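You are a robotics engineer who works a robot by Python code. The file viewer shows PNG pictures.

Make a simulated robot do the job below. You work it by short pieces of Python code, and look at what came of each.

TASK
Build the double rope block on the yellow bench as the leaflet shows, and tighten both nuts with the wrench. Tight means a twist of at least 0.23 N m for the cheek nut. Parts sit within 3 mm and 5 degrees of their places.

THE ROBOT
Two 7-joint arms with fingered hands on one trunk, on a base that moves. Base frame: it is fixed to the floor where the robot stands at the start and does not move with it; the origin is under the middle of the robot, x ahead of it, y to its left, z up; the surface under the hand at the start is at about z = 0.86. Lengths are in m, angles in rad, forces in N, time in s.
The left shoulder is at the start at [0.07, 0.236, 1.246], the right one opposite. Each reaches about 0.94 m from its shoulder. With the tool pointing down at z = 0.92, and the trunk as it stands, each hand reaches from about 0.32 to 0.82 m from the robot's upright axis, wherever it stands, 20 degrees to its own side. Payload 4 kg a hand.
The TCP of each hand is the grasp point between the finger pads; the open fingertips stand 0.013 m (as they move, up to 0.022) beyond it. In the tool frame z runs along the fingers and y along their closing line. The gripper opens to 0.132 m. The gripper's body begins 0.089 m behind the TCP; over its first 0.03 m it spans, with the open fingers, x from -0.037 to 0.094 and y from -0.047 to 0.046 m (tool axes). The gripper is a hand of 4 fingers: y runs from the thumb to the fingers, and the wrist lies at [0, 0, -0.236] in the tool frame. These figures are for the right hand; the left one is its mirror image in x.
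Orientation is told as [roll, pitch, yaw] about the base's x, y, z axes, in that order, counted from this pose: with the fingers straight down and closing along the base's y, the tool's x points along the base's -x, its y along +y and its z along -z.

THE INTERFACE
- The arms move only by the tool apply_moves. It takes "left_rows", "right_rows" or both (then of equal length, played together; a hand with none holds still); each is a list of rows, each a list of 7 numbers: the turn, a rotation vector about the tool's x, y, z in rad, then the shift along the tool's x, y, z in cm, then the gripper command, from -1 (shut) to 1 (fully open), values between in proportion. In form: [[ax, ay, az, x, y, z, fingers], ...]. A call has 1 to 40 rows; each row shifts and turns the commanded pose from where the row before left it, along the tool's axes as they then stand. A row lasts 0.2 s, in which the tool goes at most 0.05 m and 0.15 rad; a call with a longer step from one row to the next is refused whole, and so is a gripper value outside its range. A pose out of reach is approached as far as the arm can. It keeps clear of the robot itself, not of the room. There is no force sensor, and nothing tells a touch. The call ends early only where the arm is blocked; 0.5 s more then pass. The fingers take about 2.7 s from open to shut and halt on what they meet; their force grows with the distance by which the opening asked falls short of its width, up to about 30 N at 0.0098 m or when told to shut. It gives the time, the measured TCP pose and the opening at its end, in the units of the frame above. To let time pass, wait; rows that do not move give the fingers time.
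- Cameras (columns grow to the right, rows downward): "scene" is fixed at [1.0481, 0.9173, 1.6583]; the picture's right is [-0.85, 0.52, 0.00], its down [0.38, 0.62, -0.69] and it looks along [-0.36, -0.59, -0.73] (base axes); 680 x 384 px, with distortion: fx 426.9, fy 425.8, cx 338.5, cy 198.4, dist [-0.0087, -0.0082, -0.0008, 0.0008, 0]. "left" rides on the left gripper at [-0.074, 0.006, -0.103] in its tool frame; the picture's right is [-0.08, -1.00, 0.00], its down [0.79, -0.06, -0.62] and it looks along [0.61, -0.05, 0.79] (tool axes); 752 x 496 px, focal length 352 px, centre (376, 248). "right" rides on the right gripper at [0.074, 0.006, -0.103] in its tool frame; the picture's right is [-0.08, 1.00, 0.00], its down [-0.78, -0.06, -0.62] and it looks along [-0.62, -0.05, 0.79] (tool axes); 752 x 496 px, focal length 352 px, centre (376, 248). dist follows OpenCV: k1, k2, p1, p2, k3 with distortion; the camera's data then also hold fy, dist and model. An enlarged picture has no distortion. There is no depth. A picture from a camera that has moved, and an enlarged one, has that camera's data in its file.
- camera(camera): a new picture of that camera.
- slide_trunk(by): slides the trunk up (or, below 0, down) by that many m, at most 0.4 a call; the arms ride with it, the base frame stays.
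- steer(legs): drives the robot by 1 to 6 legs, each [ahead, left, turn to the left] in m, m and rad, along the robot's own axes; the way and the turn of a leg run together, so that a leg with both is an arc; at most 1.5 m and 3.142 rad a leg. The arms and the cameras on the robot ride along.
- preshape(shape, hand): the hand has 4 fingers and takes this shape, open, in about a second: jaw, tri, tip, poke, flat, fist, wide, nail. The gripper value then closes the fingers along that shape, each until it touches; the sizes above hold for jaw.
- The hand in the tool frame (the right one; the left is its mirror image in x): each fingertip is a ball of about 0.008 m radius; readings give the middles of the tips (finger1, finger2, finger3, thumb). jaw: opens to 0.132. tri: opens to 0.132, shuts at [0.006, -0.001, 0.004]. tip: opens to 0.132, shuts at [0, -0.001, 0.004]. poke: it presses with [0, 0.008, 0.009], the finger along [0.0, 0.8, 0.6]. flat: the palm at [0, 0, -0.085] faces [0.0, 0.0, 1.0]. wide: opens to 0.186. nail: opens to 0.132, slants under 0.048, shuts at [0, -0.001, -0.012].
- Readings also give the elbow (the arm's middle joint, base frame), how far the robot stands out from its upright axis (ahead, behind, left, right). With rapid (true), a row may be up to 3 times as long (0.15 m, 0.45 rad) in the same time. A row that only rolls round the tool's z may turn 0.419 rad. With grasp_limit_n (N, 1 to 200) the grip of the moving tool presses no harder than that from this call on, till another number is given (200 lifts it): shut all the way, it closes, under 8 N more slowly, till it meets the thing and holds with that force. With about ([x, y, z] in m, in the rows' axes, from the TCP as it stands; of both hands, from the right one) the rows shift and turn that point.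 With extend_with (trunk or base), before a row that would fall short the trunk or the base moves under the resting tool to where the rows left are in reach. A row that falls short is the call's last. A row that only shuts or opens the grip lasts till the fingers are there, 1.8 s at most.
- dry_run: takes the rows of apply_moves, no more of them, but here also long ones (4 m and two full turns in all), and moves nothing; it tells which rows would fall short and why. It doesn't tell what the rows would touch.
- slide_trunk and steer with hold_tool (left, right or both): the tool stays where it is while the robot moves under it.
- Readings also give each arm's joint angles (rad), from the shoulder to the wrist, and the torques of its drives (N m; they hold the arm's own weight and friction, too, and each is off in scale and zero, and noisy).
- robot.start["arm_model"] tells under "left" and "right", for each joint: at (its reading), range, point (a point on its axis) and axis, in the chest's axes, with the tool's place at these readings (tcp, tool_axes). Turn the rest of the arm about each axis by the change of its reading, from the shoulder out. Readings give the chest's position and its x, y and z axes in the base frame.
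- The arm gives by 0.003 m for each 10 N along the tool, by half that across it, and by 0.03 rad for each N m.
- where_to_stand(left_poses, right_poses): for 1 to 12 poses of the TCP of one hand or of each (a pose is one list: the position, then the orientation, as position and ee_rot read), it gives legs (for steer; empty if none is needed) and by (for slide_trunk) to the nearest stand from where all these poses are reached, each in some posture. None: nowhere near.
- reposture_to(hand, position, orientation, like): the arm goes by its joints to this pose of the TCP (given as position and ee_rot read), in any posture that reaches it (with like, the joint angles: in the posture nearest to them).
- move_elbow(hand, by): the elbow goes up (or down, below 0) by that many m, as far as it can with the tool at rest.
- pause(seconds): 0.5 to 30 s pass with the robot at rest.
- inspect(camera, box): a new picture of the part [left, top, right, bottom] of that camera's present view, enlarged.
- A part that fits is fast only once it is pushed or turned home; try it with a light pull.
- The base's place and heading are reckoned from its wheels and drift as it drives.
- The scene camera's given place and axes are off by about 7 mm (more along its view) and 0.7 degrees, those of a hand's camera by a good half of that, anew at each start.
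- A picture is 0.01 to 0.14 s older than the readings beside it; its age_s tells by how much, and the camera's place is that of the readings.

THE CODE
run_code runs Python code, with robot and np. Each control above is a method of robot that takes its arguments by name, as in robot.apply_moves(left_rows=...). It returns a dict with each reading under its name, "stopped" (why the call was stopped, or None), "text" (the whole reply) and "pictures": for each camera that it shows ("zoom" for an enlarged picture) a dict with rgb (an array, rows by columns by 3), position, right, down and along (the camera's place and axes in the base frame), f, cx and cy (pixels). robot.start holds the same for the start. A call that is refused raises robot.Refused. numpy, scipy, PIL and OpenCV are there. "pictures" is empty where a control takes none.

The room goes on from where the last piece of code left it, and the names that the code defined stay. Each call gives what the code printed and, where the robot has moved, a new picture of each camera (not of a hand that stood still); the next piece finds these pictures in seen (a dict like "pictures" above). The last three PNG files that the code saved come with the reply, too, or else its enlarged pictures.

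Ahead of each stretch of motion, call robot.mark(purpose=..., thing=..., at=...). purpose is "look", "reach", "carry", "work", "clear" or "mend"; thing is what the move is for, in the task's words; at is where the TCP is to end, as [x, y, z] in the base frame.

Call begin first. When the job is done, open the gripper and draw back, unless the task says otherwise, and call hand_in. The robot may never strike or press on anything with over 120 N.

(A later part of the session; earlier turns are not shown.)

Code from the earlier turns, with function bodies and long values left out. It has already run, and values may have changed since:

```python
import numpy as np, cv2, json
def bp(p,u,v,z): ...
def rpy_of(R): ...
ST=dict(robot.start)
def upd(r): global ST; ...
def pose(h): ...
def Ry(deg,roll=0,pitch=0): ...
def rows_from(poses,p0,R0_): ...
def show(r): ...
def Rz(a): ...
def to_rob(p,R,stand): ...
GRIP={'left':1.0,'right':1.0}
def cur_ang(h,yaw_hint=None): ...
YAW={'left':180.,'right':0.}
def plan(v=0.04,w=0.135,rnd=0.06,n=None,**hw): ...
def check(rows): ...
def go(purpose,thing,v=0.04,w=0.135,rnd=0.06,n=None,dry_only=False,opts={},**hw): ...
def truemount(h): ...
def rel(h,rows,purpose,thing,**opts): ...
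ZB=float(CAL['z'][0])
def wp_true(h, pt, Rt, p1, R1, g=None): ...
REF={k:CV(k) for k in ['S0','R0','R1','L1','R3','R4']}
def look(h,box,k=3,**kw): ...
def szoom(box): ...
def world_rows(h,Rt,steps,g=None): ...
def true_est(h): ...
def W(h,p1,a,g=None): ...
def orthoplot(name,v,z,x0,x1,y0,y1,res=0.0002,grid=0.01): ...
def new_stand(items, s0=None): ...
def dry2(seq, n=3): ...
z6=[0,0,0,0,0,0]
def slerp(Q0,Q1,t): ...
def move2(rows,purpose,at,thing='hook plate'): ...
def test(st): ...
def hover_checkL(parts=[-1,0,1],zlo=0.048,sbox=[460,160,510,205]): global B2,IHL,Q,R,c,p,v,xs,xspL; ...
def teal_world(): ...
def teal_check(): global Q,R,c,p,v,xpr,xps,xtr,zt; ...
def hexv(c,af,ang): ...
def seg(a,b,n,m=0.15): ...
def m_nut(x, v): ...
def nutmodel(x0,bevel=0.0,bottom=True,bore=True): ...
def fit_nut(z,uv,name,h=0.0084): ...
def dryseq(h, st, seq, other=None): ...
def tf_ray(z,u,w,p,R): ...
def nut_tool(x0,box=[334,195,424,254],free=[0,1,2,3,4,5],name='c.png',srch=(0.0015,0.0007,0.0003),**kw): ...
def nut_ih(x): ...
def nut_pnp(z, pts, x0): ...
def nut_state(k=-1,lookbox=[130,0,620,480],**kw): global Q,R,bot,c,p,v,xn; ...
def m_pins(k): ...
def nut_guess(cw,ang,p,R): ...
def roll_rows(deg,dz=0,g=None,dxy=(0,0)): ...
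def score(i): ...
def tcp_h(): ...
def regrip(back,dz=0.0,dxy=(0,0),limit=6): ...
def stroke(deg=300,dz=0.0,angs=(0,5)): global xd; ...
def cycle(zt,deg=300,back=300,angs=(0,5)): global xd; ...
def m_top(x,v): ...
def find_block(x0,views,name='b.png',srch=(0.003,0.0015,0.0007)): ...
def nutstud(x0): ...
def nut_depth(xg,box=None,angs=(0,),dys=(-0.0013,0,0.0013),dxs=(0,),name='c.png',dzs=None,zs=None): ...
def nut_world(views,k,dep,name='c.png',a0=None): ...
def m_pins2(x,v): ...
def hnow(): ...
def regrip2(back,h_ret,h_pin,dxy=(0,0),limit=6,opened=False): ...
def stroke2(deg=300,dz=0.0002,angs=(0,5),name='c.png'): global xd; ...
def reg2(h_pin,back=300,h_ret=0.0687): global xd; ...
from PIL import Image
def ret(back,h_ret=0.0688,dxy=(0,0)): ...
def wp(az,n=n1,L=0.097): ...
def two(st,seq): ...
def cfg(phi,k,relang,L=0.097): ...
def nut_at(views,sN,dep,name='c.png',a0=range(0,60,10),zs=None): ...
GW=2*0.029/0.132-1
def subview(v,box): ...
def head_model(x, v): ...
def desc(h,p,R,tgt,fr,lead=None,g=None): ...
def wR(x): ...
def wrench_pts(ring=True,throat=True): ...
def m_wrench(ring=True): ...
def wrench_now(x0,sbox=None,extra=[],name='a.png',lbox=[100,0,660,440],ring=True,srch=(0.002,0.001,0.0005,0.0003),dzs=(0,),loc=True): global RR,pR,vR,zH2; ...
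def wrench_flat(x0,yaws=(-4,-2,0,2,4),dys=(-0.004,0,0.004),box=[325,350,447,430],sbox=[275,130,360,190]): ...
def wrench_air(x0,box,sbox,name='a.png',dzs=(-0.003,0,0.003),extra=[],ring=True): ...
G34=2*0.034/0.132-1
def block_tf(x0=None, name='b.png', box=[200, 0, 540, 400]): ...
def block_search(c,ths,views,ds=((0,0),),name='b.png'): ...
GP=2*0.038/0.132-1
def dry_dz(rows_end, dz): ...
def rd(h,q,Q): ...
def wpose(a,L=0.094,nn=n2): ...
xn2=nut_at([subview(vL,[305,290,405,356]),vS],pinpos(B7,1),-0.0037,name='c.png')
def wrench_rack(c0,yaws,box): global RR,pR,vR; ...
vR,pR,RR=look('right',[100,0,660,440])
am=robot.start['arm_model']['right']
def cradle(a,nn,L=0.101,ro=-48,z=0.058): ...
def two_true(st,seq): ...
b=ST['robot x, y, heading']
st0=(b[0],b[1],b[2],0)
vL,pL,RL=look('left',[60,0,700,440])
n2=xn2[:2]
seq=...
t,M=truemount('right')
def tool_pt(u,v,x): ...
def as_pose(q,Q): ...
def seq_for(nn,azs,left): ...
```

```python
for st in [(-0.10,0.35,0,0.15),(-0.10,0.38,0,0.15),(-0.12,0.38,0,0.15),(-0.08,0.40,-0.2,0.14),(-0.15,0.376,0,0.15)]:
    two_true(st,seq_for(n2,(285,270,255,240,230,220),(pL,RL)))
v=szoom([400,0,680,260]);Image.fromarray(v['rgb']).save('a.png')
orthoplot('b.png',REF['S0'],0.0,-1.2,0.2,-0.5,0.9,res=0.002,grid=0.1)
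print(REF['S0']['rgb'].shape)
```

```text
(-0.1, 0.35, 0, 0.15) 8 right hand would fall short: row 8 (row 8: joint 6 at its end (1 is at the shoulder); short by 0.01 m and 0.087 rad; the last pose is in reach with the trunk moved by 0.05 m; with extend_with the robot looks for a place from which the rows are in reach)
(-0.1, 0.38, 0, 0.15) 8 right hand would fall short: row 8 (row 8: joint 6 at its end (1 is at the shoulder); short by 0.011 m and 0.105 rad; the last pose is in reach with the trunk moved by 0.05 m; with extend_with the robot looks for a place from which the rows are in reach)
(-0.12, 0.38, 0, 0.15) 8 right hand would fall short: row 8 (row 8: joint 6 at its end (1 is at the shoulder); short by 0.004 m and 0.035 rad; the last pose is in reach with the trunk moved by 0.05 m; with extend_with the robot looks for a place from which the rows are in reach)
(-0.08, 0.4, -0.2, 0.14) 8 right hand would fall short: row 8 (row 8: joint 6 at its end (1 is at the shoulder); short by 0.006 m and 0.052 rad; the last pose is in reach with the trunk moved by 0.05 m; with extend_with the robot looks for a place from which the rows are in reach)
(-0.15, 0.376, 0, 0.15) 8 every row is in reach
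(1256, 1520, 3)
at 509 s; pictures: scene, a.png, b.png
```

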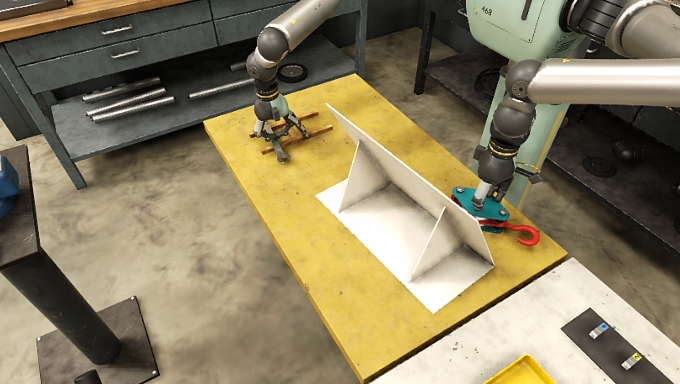

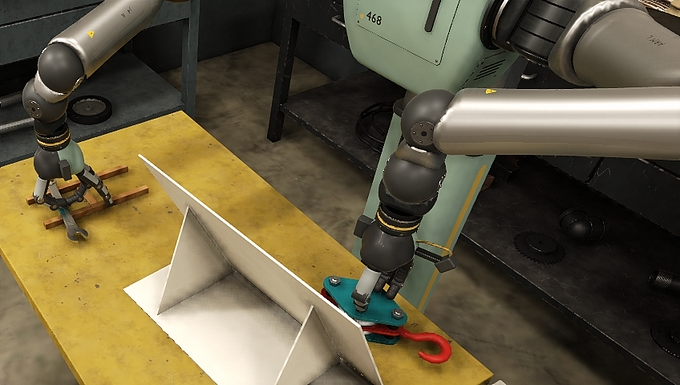

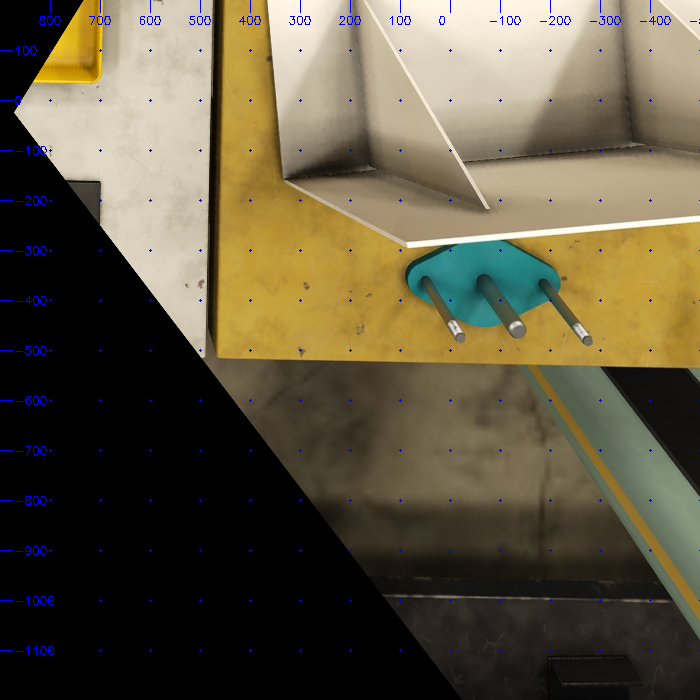

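```python
r=rel('right',world_rows('right',RR,[(0,0,0.002)],GW)+[z6+[GW]],'mend','wrench',grasp_limit_n=5)
vR,pR,RR=look('right',[100,0,660,440]);c=bp(vR,(372-100)*3,389*3,ZB+0.0199);print(c)
xw=wrench_rack(c,(-99,-98,-97,-96),[312,345,434,425])
orthoplot('b.png',vR,ZB+0.0133,0.60,0.76,-0.10,0.11,res=0.00025)
```

```text
left [0.3966 0.52   0.9266] [  0.63   0.06 108.29] gap 0.0386 q [1.909, 1.059, -2.075, 2.248, -1.307, 0.01, -0.11] elb [0.2525, 0.7539, 1.3139]
right [0.6904 0.0051 0.8792] [ 3.44 -0.11 82.68] gap 0.0214 q [1.613, 0.136, -2.272, 0.611, -1.213, 0.621, -0.883] elb [0.4181, -0.0296, 1.2593]
t 509.6 stopped None chest [0.0033, 0.2271, 1.2656] base [-0.0021, 0.2263, 0.006]
[[0.0225, 0.0995, -0.0089], [0.0002, 0.0205, -0.011], [-0.0235, 0.0986, -0.0088], [0.0, -0.0222, -0.0122]]
located n=292 med=0.08mm d= [ 0.62  1.16 -0.81  1.96 -0.18  0.68] sd [0.23 0.1  0.16 0.59 0.48 0.73]
tcp [ 0.6905 -0.0043  0.8796] [ 3.48 -0.09 82.1 ]
[0.7143 0.083  0.8814]
located n=307 med=0.08mm d= [ 0.47  1.18 -0.79  1.85 -0.36  0.22] sd [0.22 0.09 0.16 0.58 0.46 0.7 ]
tcp [ 0.6904 -0.0043  0.8797] [ 3.47 -0.09 82.07]
wrench [712.99  83.22  19.9 ] [-98.4   0.    0. ] n=137/192 med=0.136mm in=0.67
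at 510 s; pictures: scene, right, a.png, b.png
```

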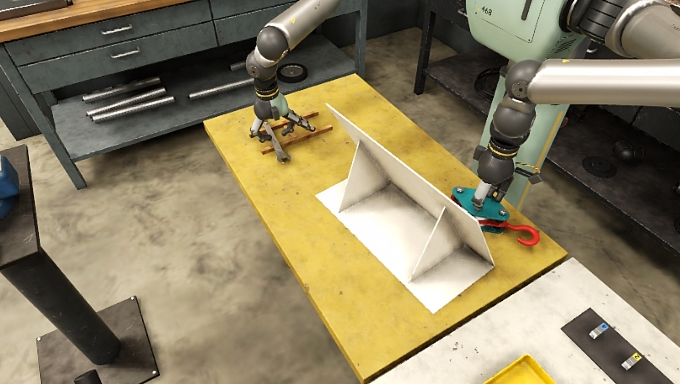

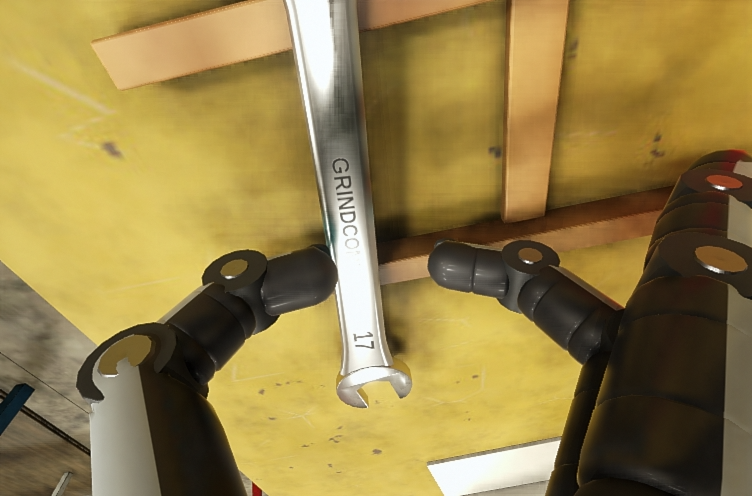

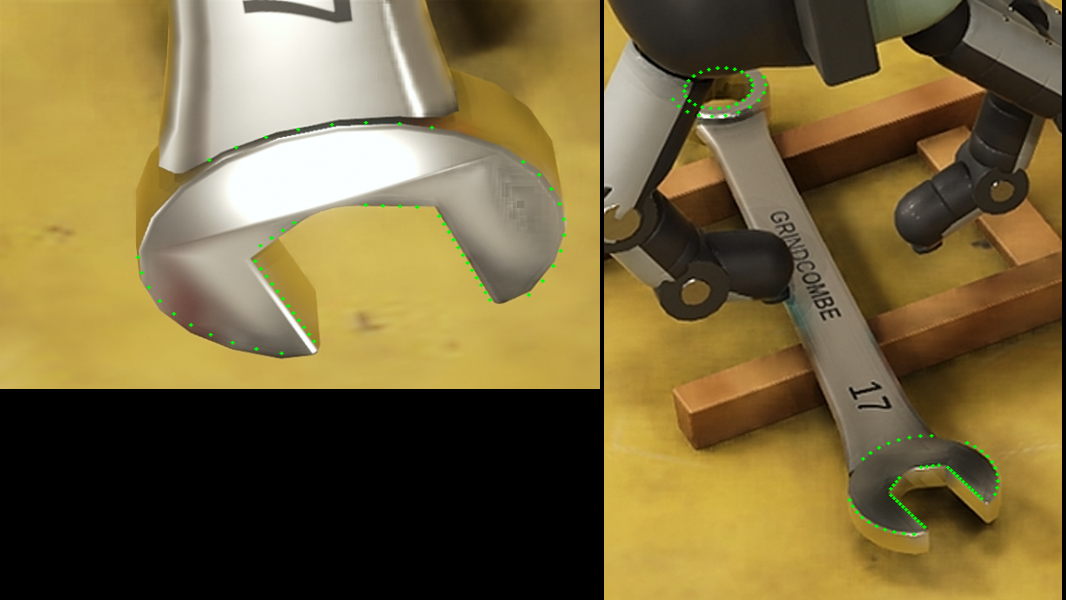

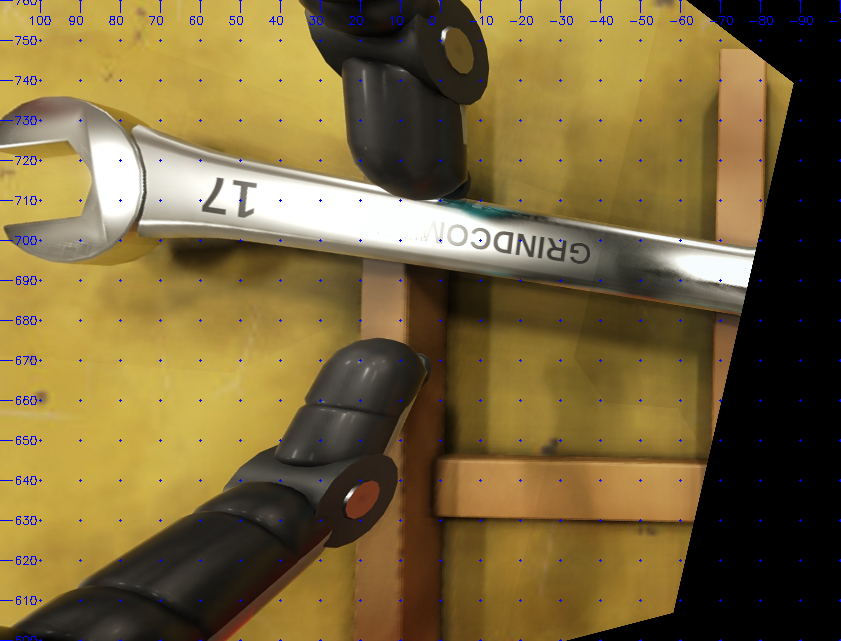

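```python
az=np.degrees(xw[3]*10);u=np.array([np.cos(np.radians(az)),np.sin(np.radians(az))]);n=np.array([-u[1],u[0]])
tg=np.r_[xw[:2]+0.105*u-0.004*n,ZB+0.0035];Rg=Ry(az+180,8,0)
ps=[(np.r_[pR[:2]+(tg-pR)[:2]*b,pR[2]+(tg-pR)[2]*a],slerp(RR,Rg,b),GW) for a,b in zip((0,0.05,0.3,0.6,0.87,1),(0.35,0.75,1,1,1,1))]
rows=rows_from(ps,pR,RR)+[z6+[-1]]
end=tg+[0.002,-0.019,0];Re=Ry(89,8,0)
rows+=rows_from([(tg+(end-tg)*f,slerp(Rg,Re,f),-1) for f in (0.3,0.7,1)],tg,Rg)+[z6+[-1],z6+[GW]]
d=check({'right_rows':rows});print(d)
if 'every row' in d:
    r=rel('right',rows,'mend','wrench',grasp_limit_n=4)
    vR,pR,RR=look('right',[100,0,660,440]);Image.fromarray(szoom([245,110,315,170])['rgb']).save('b.png')
```

```text
right hand would fall short: row 3, 9 (row 3: joint 3 at its end (1 is at the shoulder); short by 0.005 m and 0.017 rad; another posture of the arm reaches the last pose; with extend_with the robot looks for a place from which the rows are in reach)
at 510 s; pictures: scene
```

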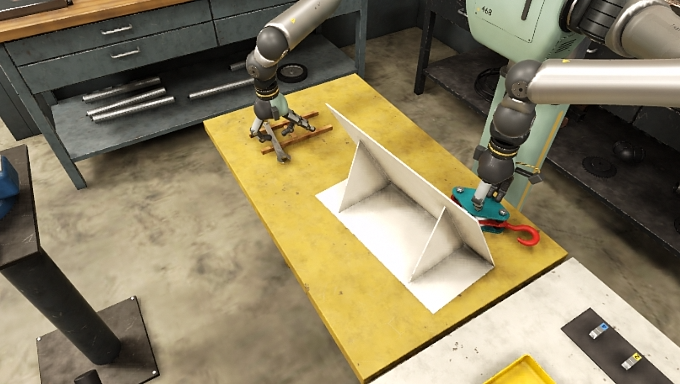

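```python
tg=np.r_[xw[:2]+0.106*u-0.003*n,ZB+0.0038];Rg=Ry(89,4.0,0)
ps=[(np.r_[pR[:2]+(tg-pR)[:2]*b,pR[2]+(tg-pR)[2]*a],slerp(RR,Rg,b),GW) for a,b in zip((0,0.05,0.3,0.6,0.87,1),(0.35,0.75,1,1,1,1))]
rows=rows_from(ps,pR,RR)+[z6+[-1]]
end=tg+[-0.002,-0.018,0]
rows+=rows_from([(tg+(end-tg)*f,Rg,-1) for f in (0.3,0.7,1)],tg,Rg)+[z6+[-1],z6+[GW]]
d=check({'right_rows':rows});print(d)
if 'every row' in d:
    r=rel('right',rows,'mend','wrench',grasp_limit_n=4)
    vR,pR,RR=look('right',[100,0,660,440]);Image.fromarray(szoom([245,110,315,170])['rgb']).save('b.png')
```

```text
every row is in reach
left [0.3967 0.52   0.9265] [  0.69   0.06 108.4 ] gap 0.0387 q [1.909, 1.059, -2.075, 2.248, -1.307, 0.01, -0.11] elb [0.2525, 0.7539, 1.3139]
right [ 0.6936 -0.0281  0.8653] [ 4.13 -0.06 89.38] gap 0.0286 q [1.585, 0.134, -2.398, 0.543, -1.148, 0.728, -1.018] elb [0.4192, -0.0302, 1.2459]
t 514.9 stopped None chest [0.0034, 0.227, 1.2656] base [-0.0021, 0.2263, 0.006]
[[0.0224, 0.1019, -0.0118], [0.0001, 0.0215, -0.0098], [-0.0232, 0.1005, -0.0101], [0.0003, -0.0243, -0.0124]]
located n=142 med=0.13mm d= [-1.86 -0.62 -0.5  -0.45  1.09  0.42] sd [0.36 0.18 0.24 1.14 0.77 1.35]
tcp [ 0.6922 -0.0384  0.8651] [ 4.07 -0.03 88.77]
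at 515 s; pictures: scene, right, b.png
```

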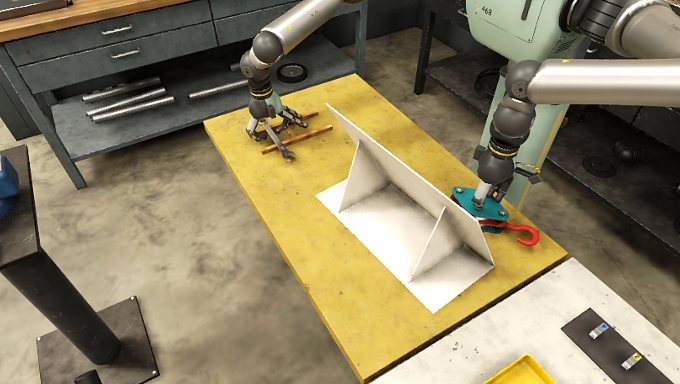

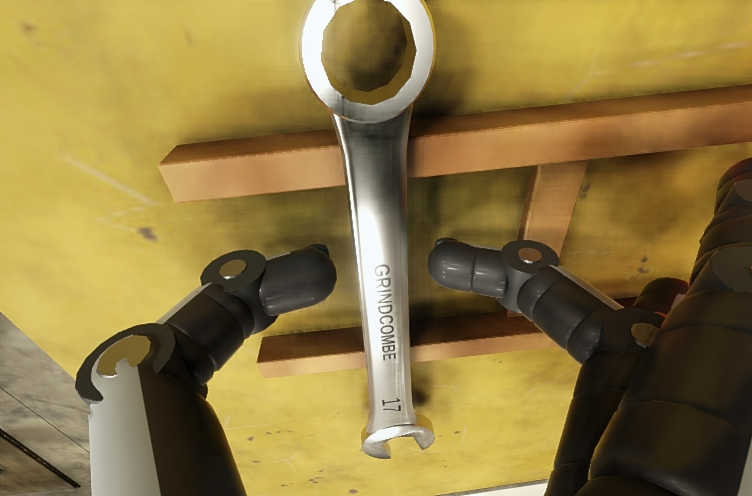

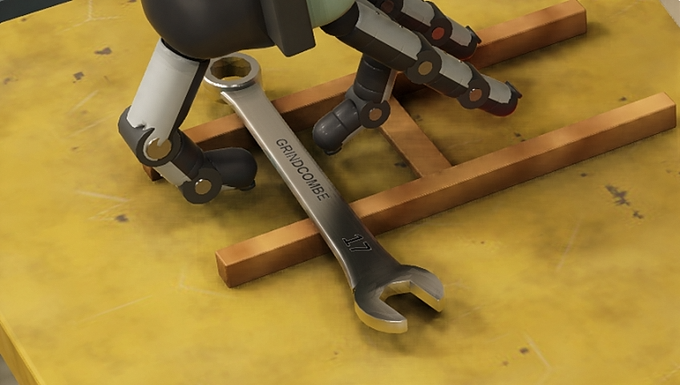

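```python
c=bp(vR,(398-100)*3,437*3,ZB+0.0199);print(c)
xw=wrench_rack(c,(-93,-92,-91,-90),[337,400,459,480])
```

```text
[0.6957 0.074  0.8814]
located n=134 med=0.14mm d= [-1.82 -0.65 -0.5  -0.43  1.12  0.5 ] sd [0.36 0.18 0.24 1.15 0.78 1.35]
tcp [ 0.6922 -0.0384  0.8651] [ 4.07 -0.03 88.77]
wrench [695.98  80.31  19.9 ] [-91.85   0.     0.  ] n=137/192 med=0.173mm in=0.55
at 515 s; pictures: a.png
```

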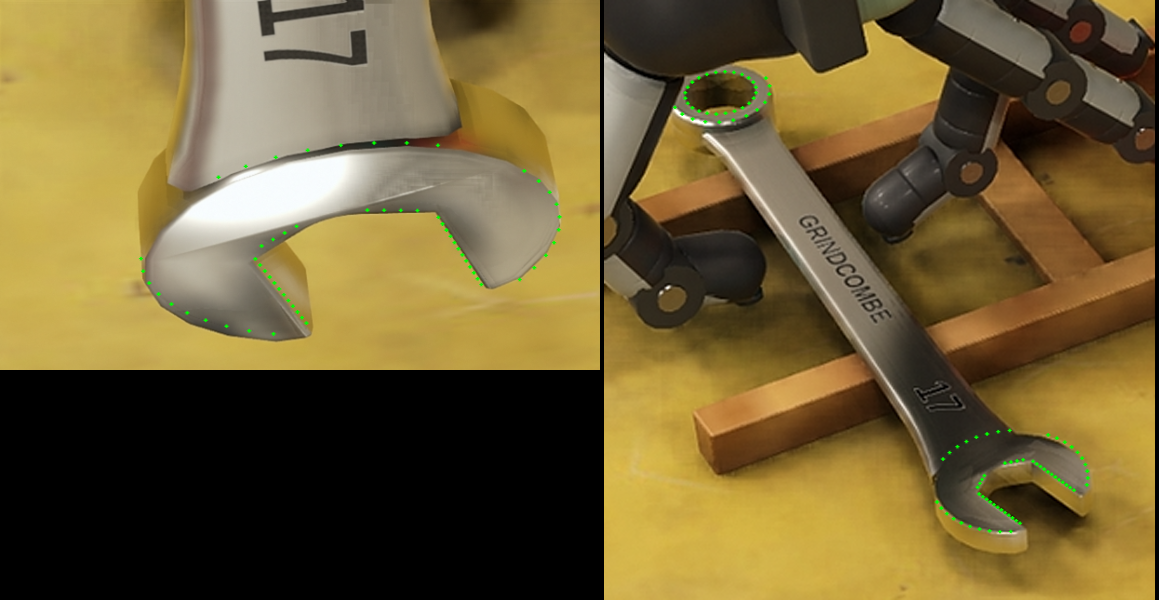

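```python
r=rel('left',world_rows('left',RL,[(0,0,0.005),(0,0,0.006),(0,0,0.004)],GP),'clear','rope block')
vR,pR,RR=look('right',[100,0,660,440])
az=np.degrees(xw[3]*10);u=np.array([np.cos(np.radians(az)),np.sin(np.radians(az))]);n=np.array([-u[1],u[0]])
tg=np.r_[xw[:2]+0.103*u-0.003*n,ZB+0.0045];Rg=Ry(89,4.0,0)
rows=rows_from([(pR+(tg-pR)*f,Rg,GW) for f in (0.5,1)],pR,RR)+[z6+[-1],z6+[-1]]
end=tg+[0.0,-0.014,0]
rows+=rows_from([(tg+(end-tg)*f,Rg,-1) for f in (0.2,0.5,0.8,1)],tg,Rg)+[z6+[-1]]
r=rel('right',rows,'mend','wrench',grasp_limit_n=5)
x0=xw[:2]+[0,-0.012];xw=wrench_rack(x0,(-92,-91),[337,385,459,465])
```

```text
left [0.3948 0.5209 0.9334] [  0.92   0.06 108.29] gap 0.037 q [1.923, 1.068, -2.065, 2.262, -1.325, 0.026, -0.105] elb [0.249, 0.7549, 1.318]
right [ 0.6932 -0.0285  0.865 ] [ 4.13  0.06 89.38] gap 0.0287 q [1.587, 0.138, -2.391, 0.55, -1.152, 0.721, -1.018] elb [0.4188, -0.032, 1.2495]
t 516.5 stopped None chest [0.0041, 0.229, 1.2648] base [-0.0022, 0.2263, 0.006]
[[-0.0236, 0.0268, 0.006], [-0.0002, 0.0269, 0.0048], [0.0232, 0.027, 0.0044], [0.0004, -0.0276, 0.0039]]
located n=145 med=0.15mm d= [-0.29 -0.07 -0.5  -0.15  0.19  0.26] sd [0.36 0.17 0.24 1.14 0.77 1.35]
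tcp [ 0.6932 -0.0375  0.865 ] [ 4.06  0.03 88.69]
left [0.3933 0.5204 0.9323] [  0.92   0.06 108.29] gap 0.037 q [1.923, 1.07, -2.065, 2.264, -1.325, 0.024, -0.103] elb [0.249, 0.7549, 1.318]
right [ 0.6899 -0.0271  0.8673] [ 4.24  0.   89.95] gap 0.0121 q [1.604, 0.169, -2.347, 0.611, -1.164, 0.667, -1.018] elb [0.4172, -0.0391, 1.257]
t 520.3 stopped None chest [0.0042, 0.229, 1.2648] base [-0.0021, 0.2263, 0.006]
[[0.0229, 0.0817, 0.0009], [0.0002, 0.0138, -0.0112], [-0.0236, 0.0817, 0.0013], [-0.0006, -0.0186, -0.0131]]
located n=117 med=0.14mm d= [ 0.63  0.34 -1.11 -0.57 -0.85  0.53] sd [0.36 0.19 0.25 1.16 0.79 1.34]
tcp [ 0.6885 -0.0367  0.8663] [ 4.14  0.07 89.26]
wrench [695.18  66.72  19.9 ] [-92.49   0.     0.  ] n=128/192 med=0.121mm in=0.69
at 520 s; pictures: scene, right, left, a.png
```

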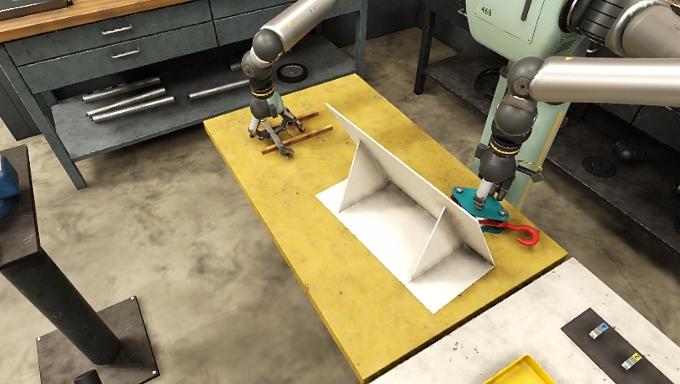

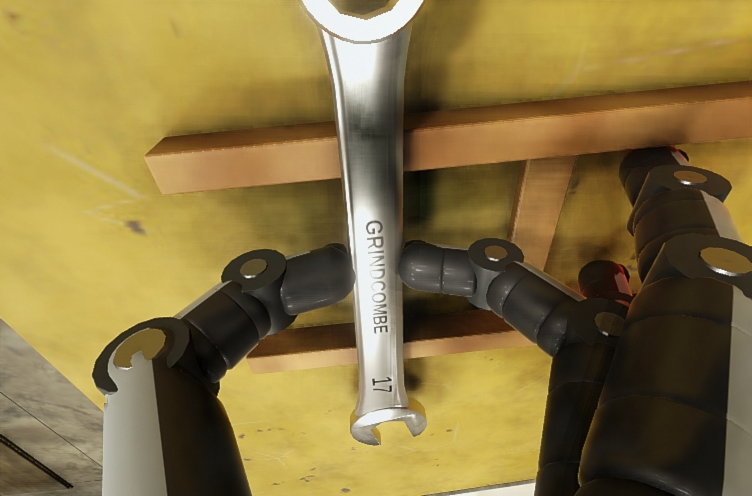

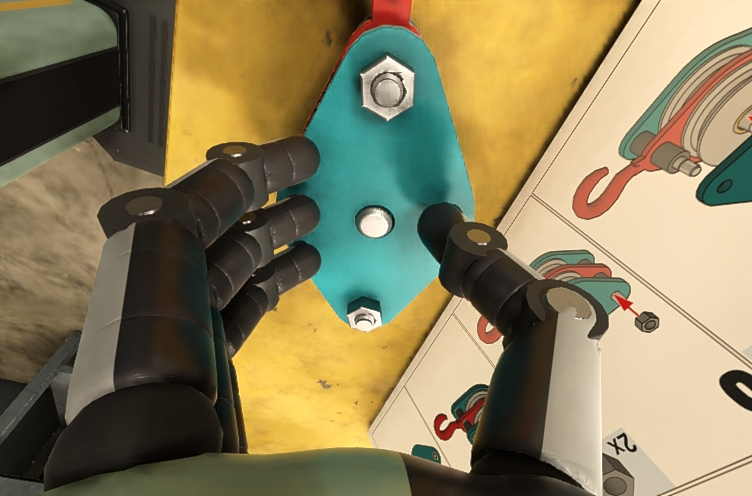

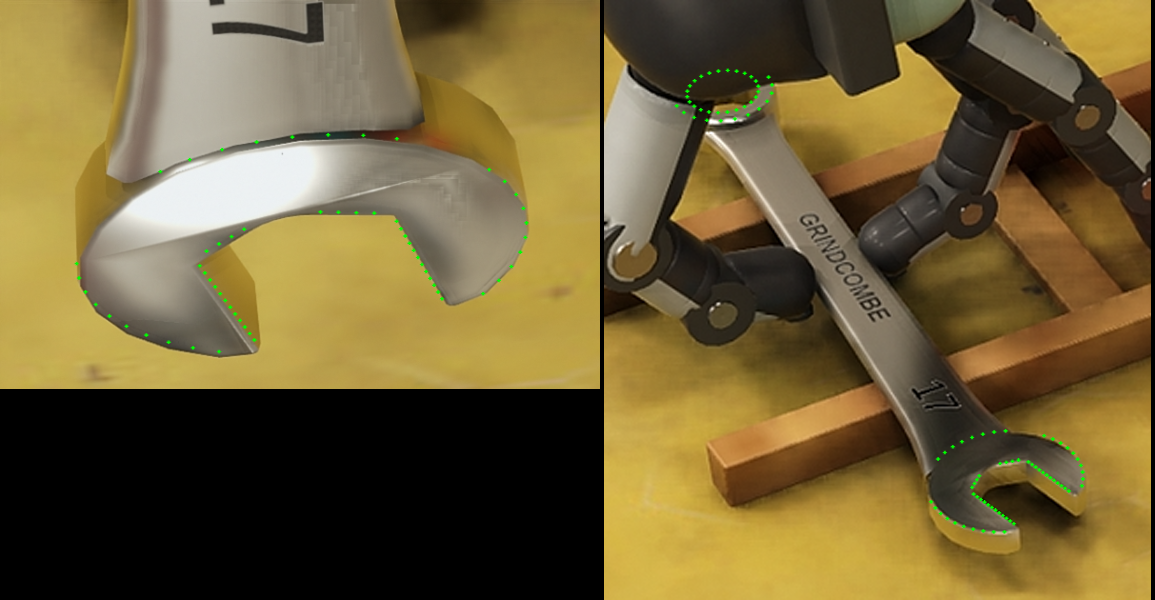

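```python
import inspect as _i
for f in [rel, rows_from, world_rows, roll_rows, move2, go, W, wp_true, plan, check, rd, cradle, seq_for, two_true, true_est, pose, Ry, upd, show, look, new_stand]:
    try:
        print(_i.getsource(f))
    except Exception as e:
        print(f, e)
show()
```

```text
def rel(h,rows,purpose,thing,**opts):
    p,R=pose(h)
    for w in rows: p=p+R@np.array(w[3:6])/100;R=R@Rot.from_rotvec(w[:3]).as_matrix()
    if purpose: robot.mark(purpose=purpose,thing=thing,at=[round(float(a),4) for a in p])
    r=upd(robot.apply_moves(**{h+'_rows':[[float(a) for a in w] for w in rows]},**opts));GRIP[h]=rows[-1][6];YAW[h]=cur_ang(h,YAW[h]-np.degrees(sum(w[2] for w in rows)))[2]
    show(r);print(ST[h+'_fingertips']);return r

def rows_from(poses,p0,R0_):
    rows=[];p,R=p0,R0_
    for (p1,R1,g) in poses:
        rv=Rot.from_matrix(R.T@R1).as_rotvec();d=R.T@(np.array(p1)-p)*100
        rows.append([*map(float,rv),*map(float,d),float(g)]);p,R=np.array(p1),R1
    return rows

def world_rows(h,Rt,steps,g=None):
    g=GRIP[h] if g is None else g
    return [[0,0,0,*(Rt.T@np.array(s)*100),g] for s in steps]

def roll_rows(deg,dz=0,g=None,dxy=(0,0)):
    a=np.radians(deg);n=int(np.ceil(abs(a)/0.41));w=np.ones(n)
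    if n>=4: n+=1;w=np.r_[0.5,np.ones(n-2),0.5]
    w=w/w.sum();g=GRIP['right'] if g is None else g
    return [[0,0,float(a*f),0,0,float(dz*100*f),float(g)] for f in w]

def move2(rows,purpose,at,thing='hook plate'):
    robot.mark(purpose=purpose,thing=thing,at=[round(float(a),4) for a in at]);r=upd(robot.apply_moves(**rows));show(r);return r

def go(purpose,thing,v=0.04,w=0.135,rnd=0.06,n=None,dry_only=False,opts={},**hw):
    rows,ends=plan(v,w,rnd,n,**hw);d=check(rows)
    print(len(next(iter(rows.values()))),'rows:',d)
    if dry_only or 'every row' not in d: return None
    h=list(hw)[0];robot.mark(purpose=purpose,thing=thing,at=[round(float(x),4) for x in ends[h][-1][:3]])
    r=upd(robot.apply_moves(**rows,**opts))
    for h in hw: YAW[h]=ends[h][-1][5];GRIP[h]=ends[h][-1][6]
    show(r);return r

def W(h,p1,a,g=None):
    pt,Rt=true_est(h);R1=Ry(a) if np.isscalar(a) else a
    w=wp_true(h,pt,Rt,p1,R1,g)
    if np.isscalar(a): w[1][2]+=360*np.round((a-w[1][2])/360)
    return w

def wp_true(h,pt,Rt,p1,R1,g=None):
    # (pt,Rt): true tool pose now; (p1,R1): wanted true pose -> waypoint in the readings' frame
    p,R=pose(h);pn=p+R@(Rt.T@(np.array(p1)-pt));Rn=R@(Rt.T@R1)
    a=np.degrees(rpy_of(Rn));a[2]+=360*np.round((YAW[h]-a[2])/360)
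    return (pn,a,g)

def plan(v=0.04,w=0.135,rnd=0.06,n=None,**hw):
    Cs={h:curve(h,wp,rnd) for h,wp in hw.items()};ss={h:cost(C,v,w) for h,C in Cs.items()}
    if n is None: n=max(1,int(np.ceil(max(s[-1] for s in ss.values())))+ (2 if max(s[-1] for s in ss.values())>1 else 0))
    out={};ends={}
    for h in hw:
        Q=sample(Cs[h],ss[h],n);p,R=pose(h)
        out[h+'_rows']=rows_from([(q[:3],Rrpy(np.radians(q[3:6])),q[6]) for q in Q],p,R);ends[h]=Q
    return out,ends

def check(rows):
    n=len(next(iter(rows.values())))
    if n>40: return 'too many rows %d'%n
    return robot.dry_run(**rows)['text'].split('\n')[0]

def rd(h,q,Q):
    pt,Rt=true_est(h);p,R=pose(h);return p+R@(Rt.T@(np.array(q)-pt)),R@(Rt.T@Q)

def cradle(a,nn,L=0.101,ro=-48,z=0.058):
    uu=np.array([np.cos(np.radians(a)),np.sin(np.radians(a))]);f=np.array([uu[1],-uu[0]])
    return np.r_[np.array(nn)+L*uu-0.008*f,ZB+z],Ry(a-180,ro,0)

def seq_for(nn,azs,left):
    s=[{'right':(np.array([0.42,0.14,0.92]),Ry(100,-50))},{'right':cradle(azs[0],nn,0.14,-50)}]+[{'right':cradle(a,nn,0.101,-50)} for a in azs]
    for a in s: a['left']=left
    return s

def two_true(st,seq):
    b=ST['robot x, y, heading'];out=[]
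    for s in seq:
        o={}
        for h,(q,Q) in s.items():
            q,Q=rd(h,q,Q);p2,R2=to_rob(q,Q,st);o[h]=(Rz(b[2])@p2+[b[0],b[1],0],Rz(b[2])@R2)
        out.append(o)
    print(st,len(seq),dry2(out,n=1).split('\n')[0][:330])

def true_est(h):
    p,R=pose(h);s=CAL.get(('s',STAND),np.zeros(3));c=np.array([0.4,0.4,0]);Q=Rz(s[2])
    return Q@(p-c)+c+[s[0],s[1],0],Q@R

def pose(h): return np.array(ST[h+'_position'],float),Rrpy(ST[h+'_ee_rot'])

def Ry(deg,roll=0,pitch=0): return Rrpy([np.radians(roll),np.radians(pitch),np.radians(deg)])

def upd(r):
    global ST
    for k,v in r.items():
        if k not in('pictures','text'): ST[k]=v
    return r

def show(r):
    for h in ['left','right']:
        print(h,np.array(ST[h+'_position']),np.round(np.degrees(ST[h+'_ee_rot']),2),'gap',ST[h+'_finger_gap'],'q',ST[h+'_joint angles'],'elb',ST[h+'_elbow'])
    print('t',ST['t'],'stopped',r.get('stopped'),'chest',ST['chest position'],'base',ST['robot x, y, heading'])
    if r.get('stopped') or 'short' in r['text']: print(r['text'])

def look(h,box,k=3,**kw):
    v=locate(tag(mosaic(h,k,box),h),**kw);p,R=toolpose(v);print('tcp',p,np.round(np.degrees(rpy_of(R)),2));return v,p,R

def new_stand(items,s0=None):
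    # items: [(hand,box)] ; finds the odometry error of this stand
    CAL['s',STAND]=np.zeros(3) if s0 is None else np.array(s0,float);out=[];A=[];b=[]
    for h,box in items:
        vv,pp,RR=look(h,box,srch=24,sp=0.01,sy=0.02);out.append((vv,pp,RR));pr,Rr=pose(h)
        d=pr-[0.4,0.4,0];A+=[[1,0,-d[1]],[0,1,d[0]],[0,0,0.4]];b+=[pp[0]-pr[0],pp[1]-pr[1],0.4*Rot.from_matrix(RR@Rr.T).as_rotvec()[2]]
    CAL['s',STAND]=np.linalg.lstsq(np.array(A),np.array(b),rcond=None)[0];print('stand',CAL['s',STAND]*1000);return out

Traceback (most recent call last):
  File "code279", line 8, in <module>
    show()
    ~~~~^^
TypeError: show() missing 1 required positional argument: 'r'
at 520 s; pictures: none, as the robot has not moved
```

```python
show({'text':''})
print(ST.keys())
print(ST['right_fingertips'])
from PIL import Image
for c in ['scene','left','right']:
    r=robot.camera(camera=c)
    Image.fromarray(r['pictures'][c]['rgb']).save(f'/tmp/now_{c}.png')
```

```text
left [0.3933 0.5204 0.9323] [  0.92   0.06 108.29] gap 0.037 q [1.923, 1.07, -2.065, 2.264, -1.325, 0.024, -0.103] elb [0.249, 0.7549, 1.318]
right [ 0.6899 -0.0271  0.8673] [ 4.24  0.   89.95] gap 0.0121 q [1.604, 0.169, -2.347, 0.611, -1.164, 0.667, -1.018] elb [0.4172, -0.0391, 1.257]
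t 520.3 stopped None chest [0.0042, 0.229, 1.2648] base [-0.0021, 0.2263, 0.006]
dict_keys(['stopped', 'text', 't', 'left_position', 'left_ee_rot', 'left_finger_gap', 'left_shape', 'left_fingertips', 'left_joint angles', 'left_joint torques', 'left_elbow', 'right_position', 'right_ee_rot', 'right_finger_gap', 'right_shape', 'right_fingertips', 'right_joint angles', 'right_joint torques', 'right_elbow', 'trunk travel left (down, up)', 'robot x, y, heading', 'stands out', 'chest position', 'chest axes', 'pictures', 'arm_model', "left joints allow a turn about the tool's z of", "right joints allow a turn about the tool's z of", 'left hand out of reach, approached as far as the arm can'])
[[0.0229, 0.0817, 0.0009], [0.0002, 0.0138, -0.0112], [-0.0236, 0.0817, 0.0013], [-0.0006, -0.0186, -0.0131]]
at 520 s; pictures: now_scene.png, now_left.png, now_right.png
```

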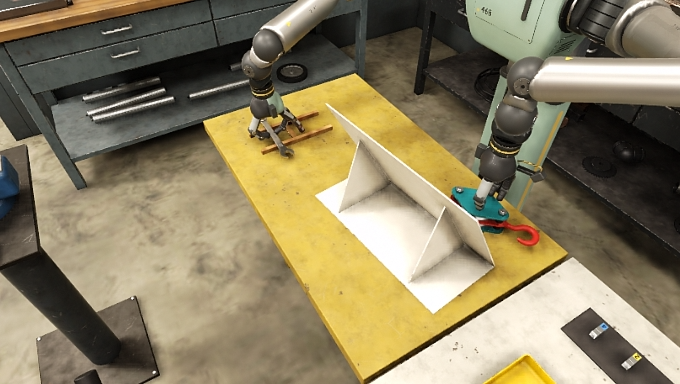

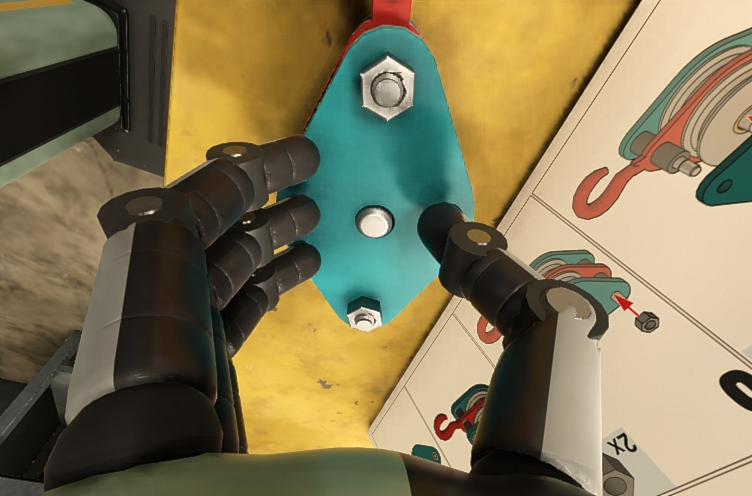

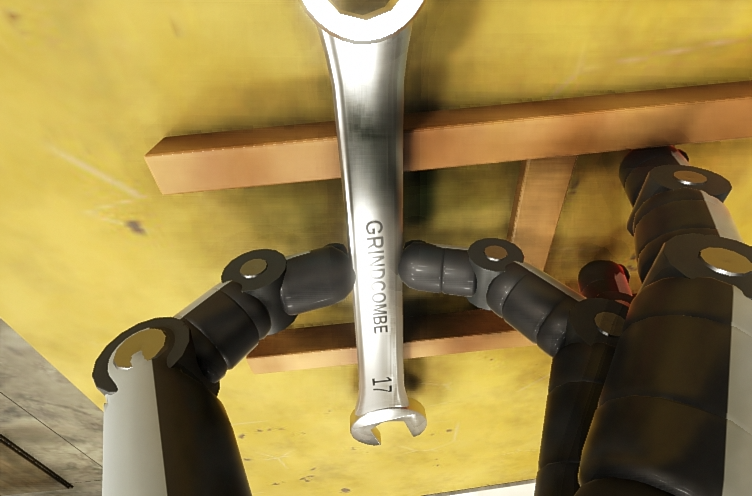

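```python
print(ST['left_fingertips'],GW,GP,G34)
pt,Rt=true_est('right');print(pt)
p,R=pose('right')
gap2g=lambda gp:-1+2*gp/0.132
poses=[(p,R,GW)]
tg=np.array([0.694,-0.030,ZB+0.045])
for f,gz in [(0.0,0.3),(0.4,0.7),(1.0,1.0)]:
    q=pt+np.r_[(tg-pt)[:2]*f,(tg-pt)[2]*gz]
    Q=Ry(89-0.5*f,4+(-4-4)*f)
    a,b=rd('right',q,Q);poses.append((a,b,GW))
rows=rows_from(poses,p,R)
d=check({'right_rows':rows});print(d)
if 'every row' in d:
    rel('right',rows,'clear','wrench')
    r=upd(robot.preshape(shape='jaw',hand='right'));GRIP['right']=1;show(r)
```

```text
[[-0.0236, 0.0268, 0.006], [-0.0002, 0.0269, 0.0048], [0.0232, 0.027, 0.0044], [0.0004, -0.0276, 0.0039]] -0.5606060606060606 -0.4242424242424243 -0.48484848484848486
[ 0.6897 -0.0362  0.8673]
every row is in reach
left [0.3937 0.5206 0.932 ] [  0.92   0.06 108.29] gap 0.037 q [1.922, 1.068, -2.065, 2.262, -1.325, 0.026, -0.103] elb [0.249, 0.7549, 1.318]
right [ 0.6934 -0.0216  0.9063] [-4.13  0.17 88.92] gap 0.0295 q [1.723, 0.384, -2.135, 1.012, -1.143, 0.332, -0.864] elb [0.4003, -0.1087, 1.2992]
t 522.8 stopped None chest [0.0044, 0.2292, 1.2648] base [-0.0022, 0.2263, 0.006]
[[0.0227, 0.1033, -0.0117], [0.0002, 0.0224, -0.0112], [-0.0231, 0.1021, -0.012], [-0.0009, -0.0253, -0.0126]]
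left [0.3932 0.5202 0.9324] [  0.92  -0.06 108.29] gap 0.037 q [1.922, 1.068, -2.065, 2.264, -1.325, 0.024, -0.103] elb [0.249, 0.7549, 1.318]
right [ 0.692  -0.0223  0.9056] [-4.13  0.17 88.92] gap 0.1307 q [1.723, 0.384, -2.135, 1.014, -1.143, 0.332, -0.864] elb [0.4003, -0.1087, 1.2992]
t 523.7 stopped None chest [0.0039, 0.2287, 1.2648] base [-0.0021, 0.2263, 0.006]
at 524 s; pictures: scene, right
```

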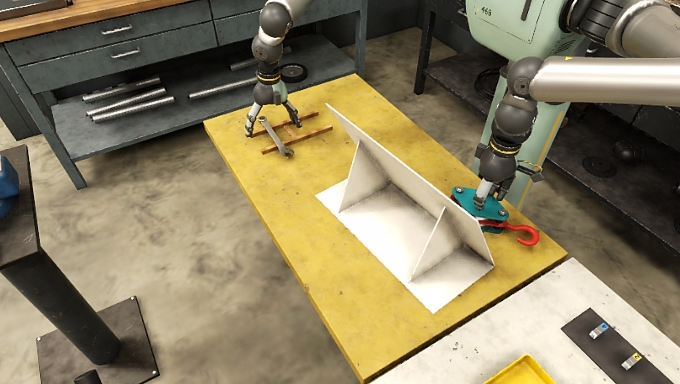

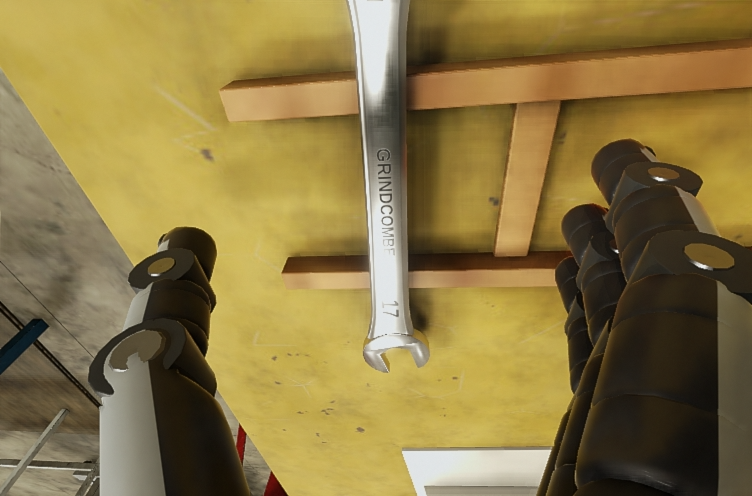

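```python
print(xw)
v,p,R=look('right',[100,0,660,440])
print(true_est('right')[0])
```

```text
[ 0.6952  0.0667  0.8814 -0.1614  0.      0.    ]
located n=806 med=0.08mm d= [ 0.52  0.61 -0.94 -1.62  0.21 -0.05] sd [0.11 0.05 0.08 0.24 0.19 0.3 ]
tcp [ 0.692  -0.0318  0.9054] [-4.08  0.22 88.37]
[ 0.6919 -0.0314  0.9056]
at 524 s; pictures: 2358_zoom.png, 2359_zoom.png, 2360_zoom.png
```

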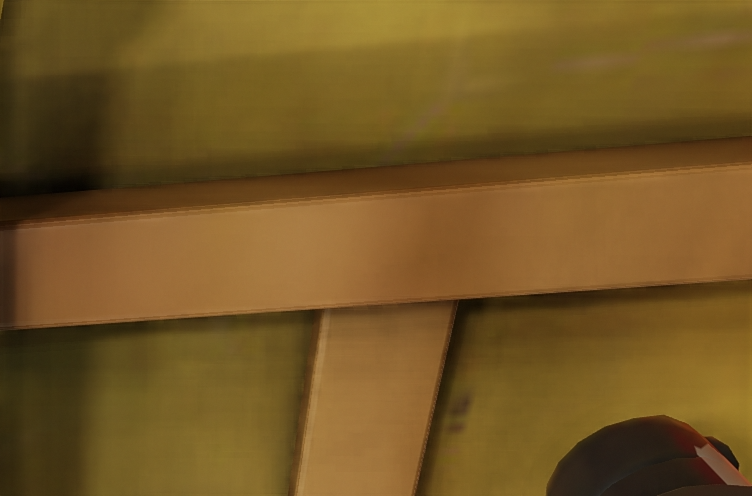

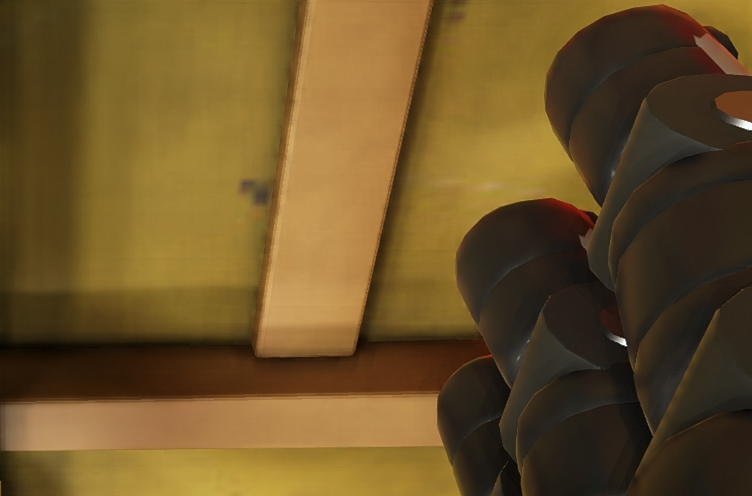

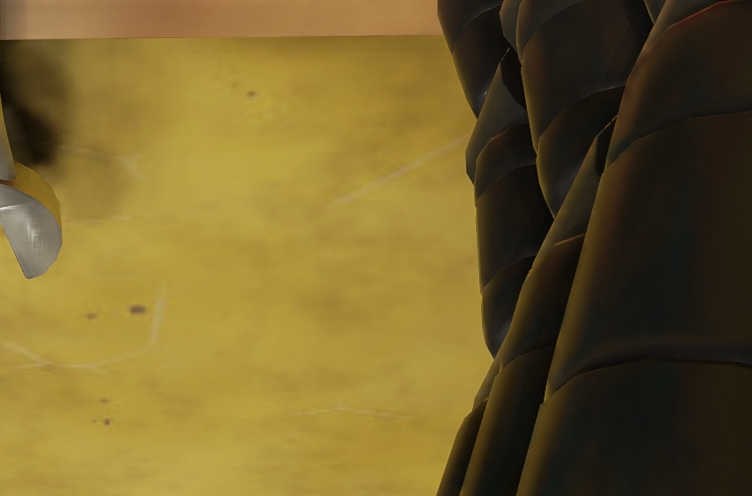

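```python
xw=wrench_rack(xw[:2],[-92.5],[290,0,500,400])
orthoplot('b.png',vR,ZB+0.0133,0.62,0.76,-0.10,0.04,res=0.0002)
```

```text
located n=805 med=0.08mm d= [ 0.53  0.61 -0.95 -1.59  0.21 -0.02] sd [0.11 0.05 0.08 0.24 0.2  0.31]
tcp [ 0.692  -0.0318  0.9054] [-4.08  0.22 88.37]
wrench [695.14  66.72  19.9 ] [-92.6   0.    0. ] n=148/192 med=0.116mm in=0.60
at 524 s; pictures: a.png, b.png
```

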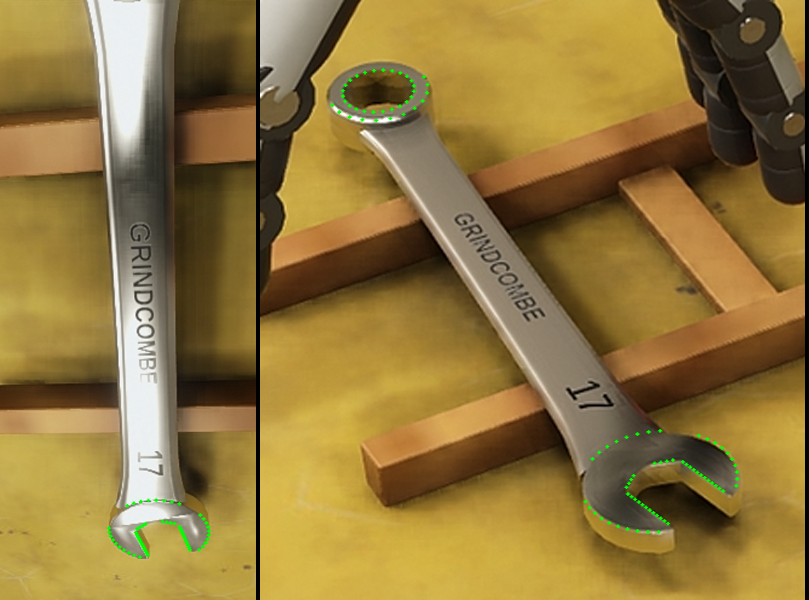

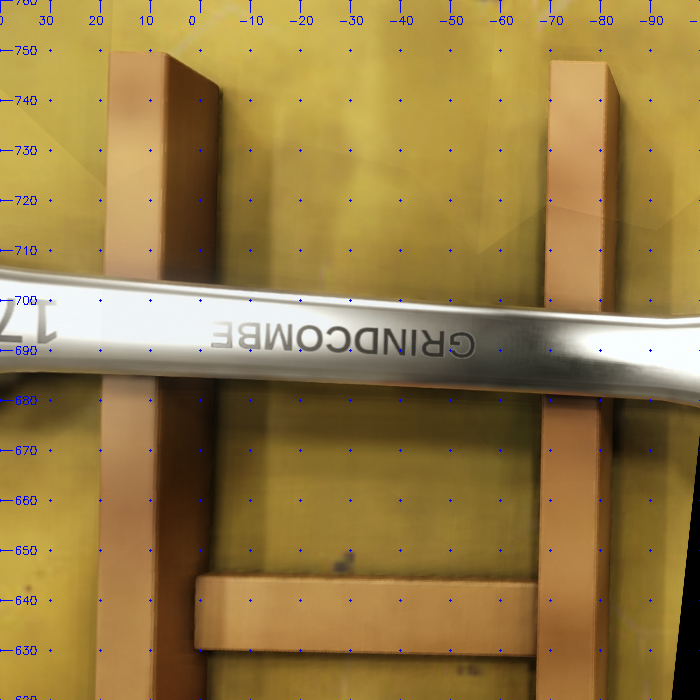

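```python
pt,Rt=true_est('right');p,R=pose('right')
g35=gap2g(0.035)
tg=np.array([0.6938,-0.0275,ZB+0.0192])
poses=[]
N=10
for k in range(1,N+1):
    f=k/N
    q=pt+np.r_[(tg-pt)[:2]*f,-0.006*f*f];a,b=rd('right',q,Ry(88.3-0.5*f,-4.1-7.9*f));poses.append((a,b,1+(g35-1)*f))
z0=pt[2]-0.006
for f in (0.2,0.5,0.78,0.94,1.0):
    a,b=rd('right',np.r_[tg[:2],z0+(tg[2]-z0)*f],Ry(87.8,-12));poses.append((a,b,g35))
rr=rows_from(poses,p,R)
pl,Rl=pose('left');ptl,Rtl=true_est('left');print(ptl-[0,0,ZB])
dz=ZB+0.058-ptl[2]
lr=[[0,0,0,0,0,0,GP]]*10+world_rows('left',Rl,[[0,0,dz*f] for f in (0.25,0.25,0.2,0.2,0.1)],GP)
rows={'left_rows':[[float(x) for x in w] for w in lr],'right_rows':rr}
d=check(rows);print(d)
if 'every row' in d:
    move2(rows,'reach',tg,'wrench');GRIP['right']=g35;YAW['right']=cur_ang('right',YAW['right'])[2]
    print(ST['right_fingertips']);print(true_est('right')[0]-[0,0,ZB],true_est('left')[0]-[0,0,ZB])
```

```text
[0.3993 0.5145 0.0709]
every row is in reach
left [0.3952 0.5184 0.9282] [  0.57  -0.06 108.29] gap 0.0392 q [1.904, 1.059, -2.065, 2.253, -1.314, 0.005, -0.105] elb [0.2566, 0.7547, 1.314]
right [ 0.696  -0.0176  0.8816] [-12.26  -0.11  88.41] gap 0.0351 q [1.688, 0.483, -2.093, 1.199, -1.011, 0.108, -0.764] elb [0.3888, -0.1417, 1.2862]
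t 527.8 stopped None chest [0.0025, 0.2271, 1.2646] base [-0.0021, 0.2263, 0.006]
[[0.0231, 0.0253, 0.0051], [0.0, 0.0245, 0.004], [-0.0229, 0.0252, 0.0054], [-0.0012, -0.0277, 0.0044]]
[ 0.6959 -0.0267  0.0201] [0.4012 0.5126 0.0667]
at 528 s; pictures: scene, right, left
```

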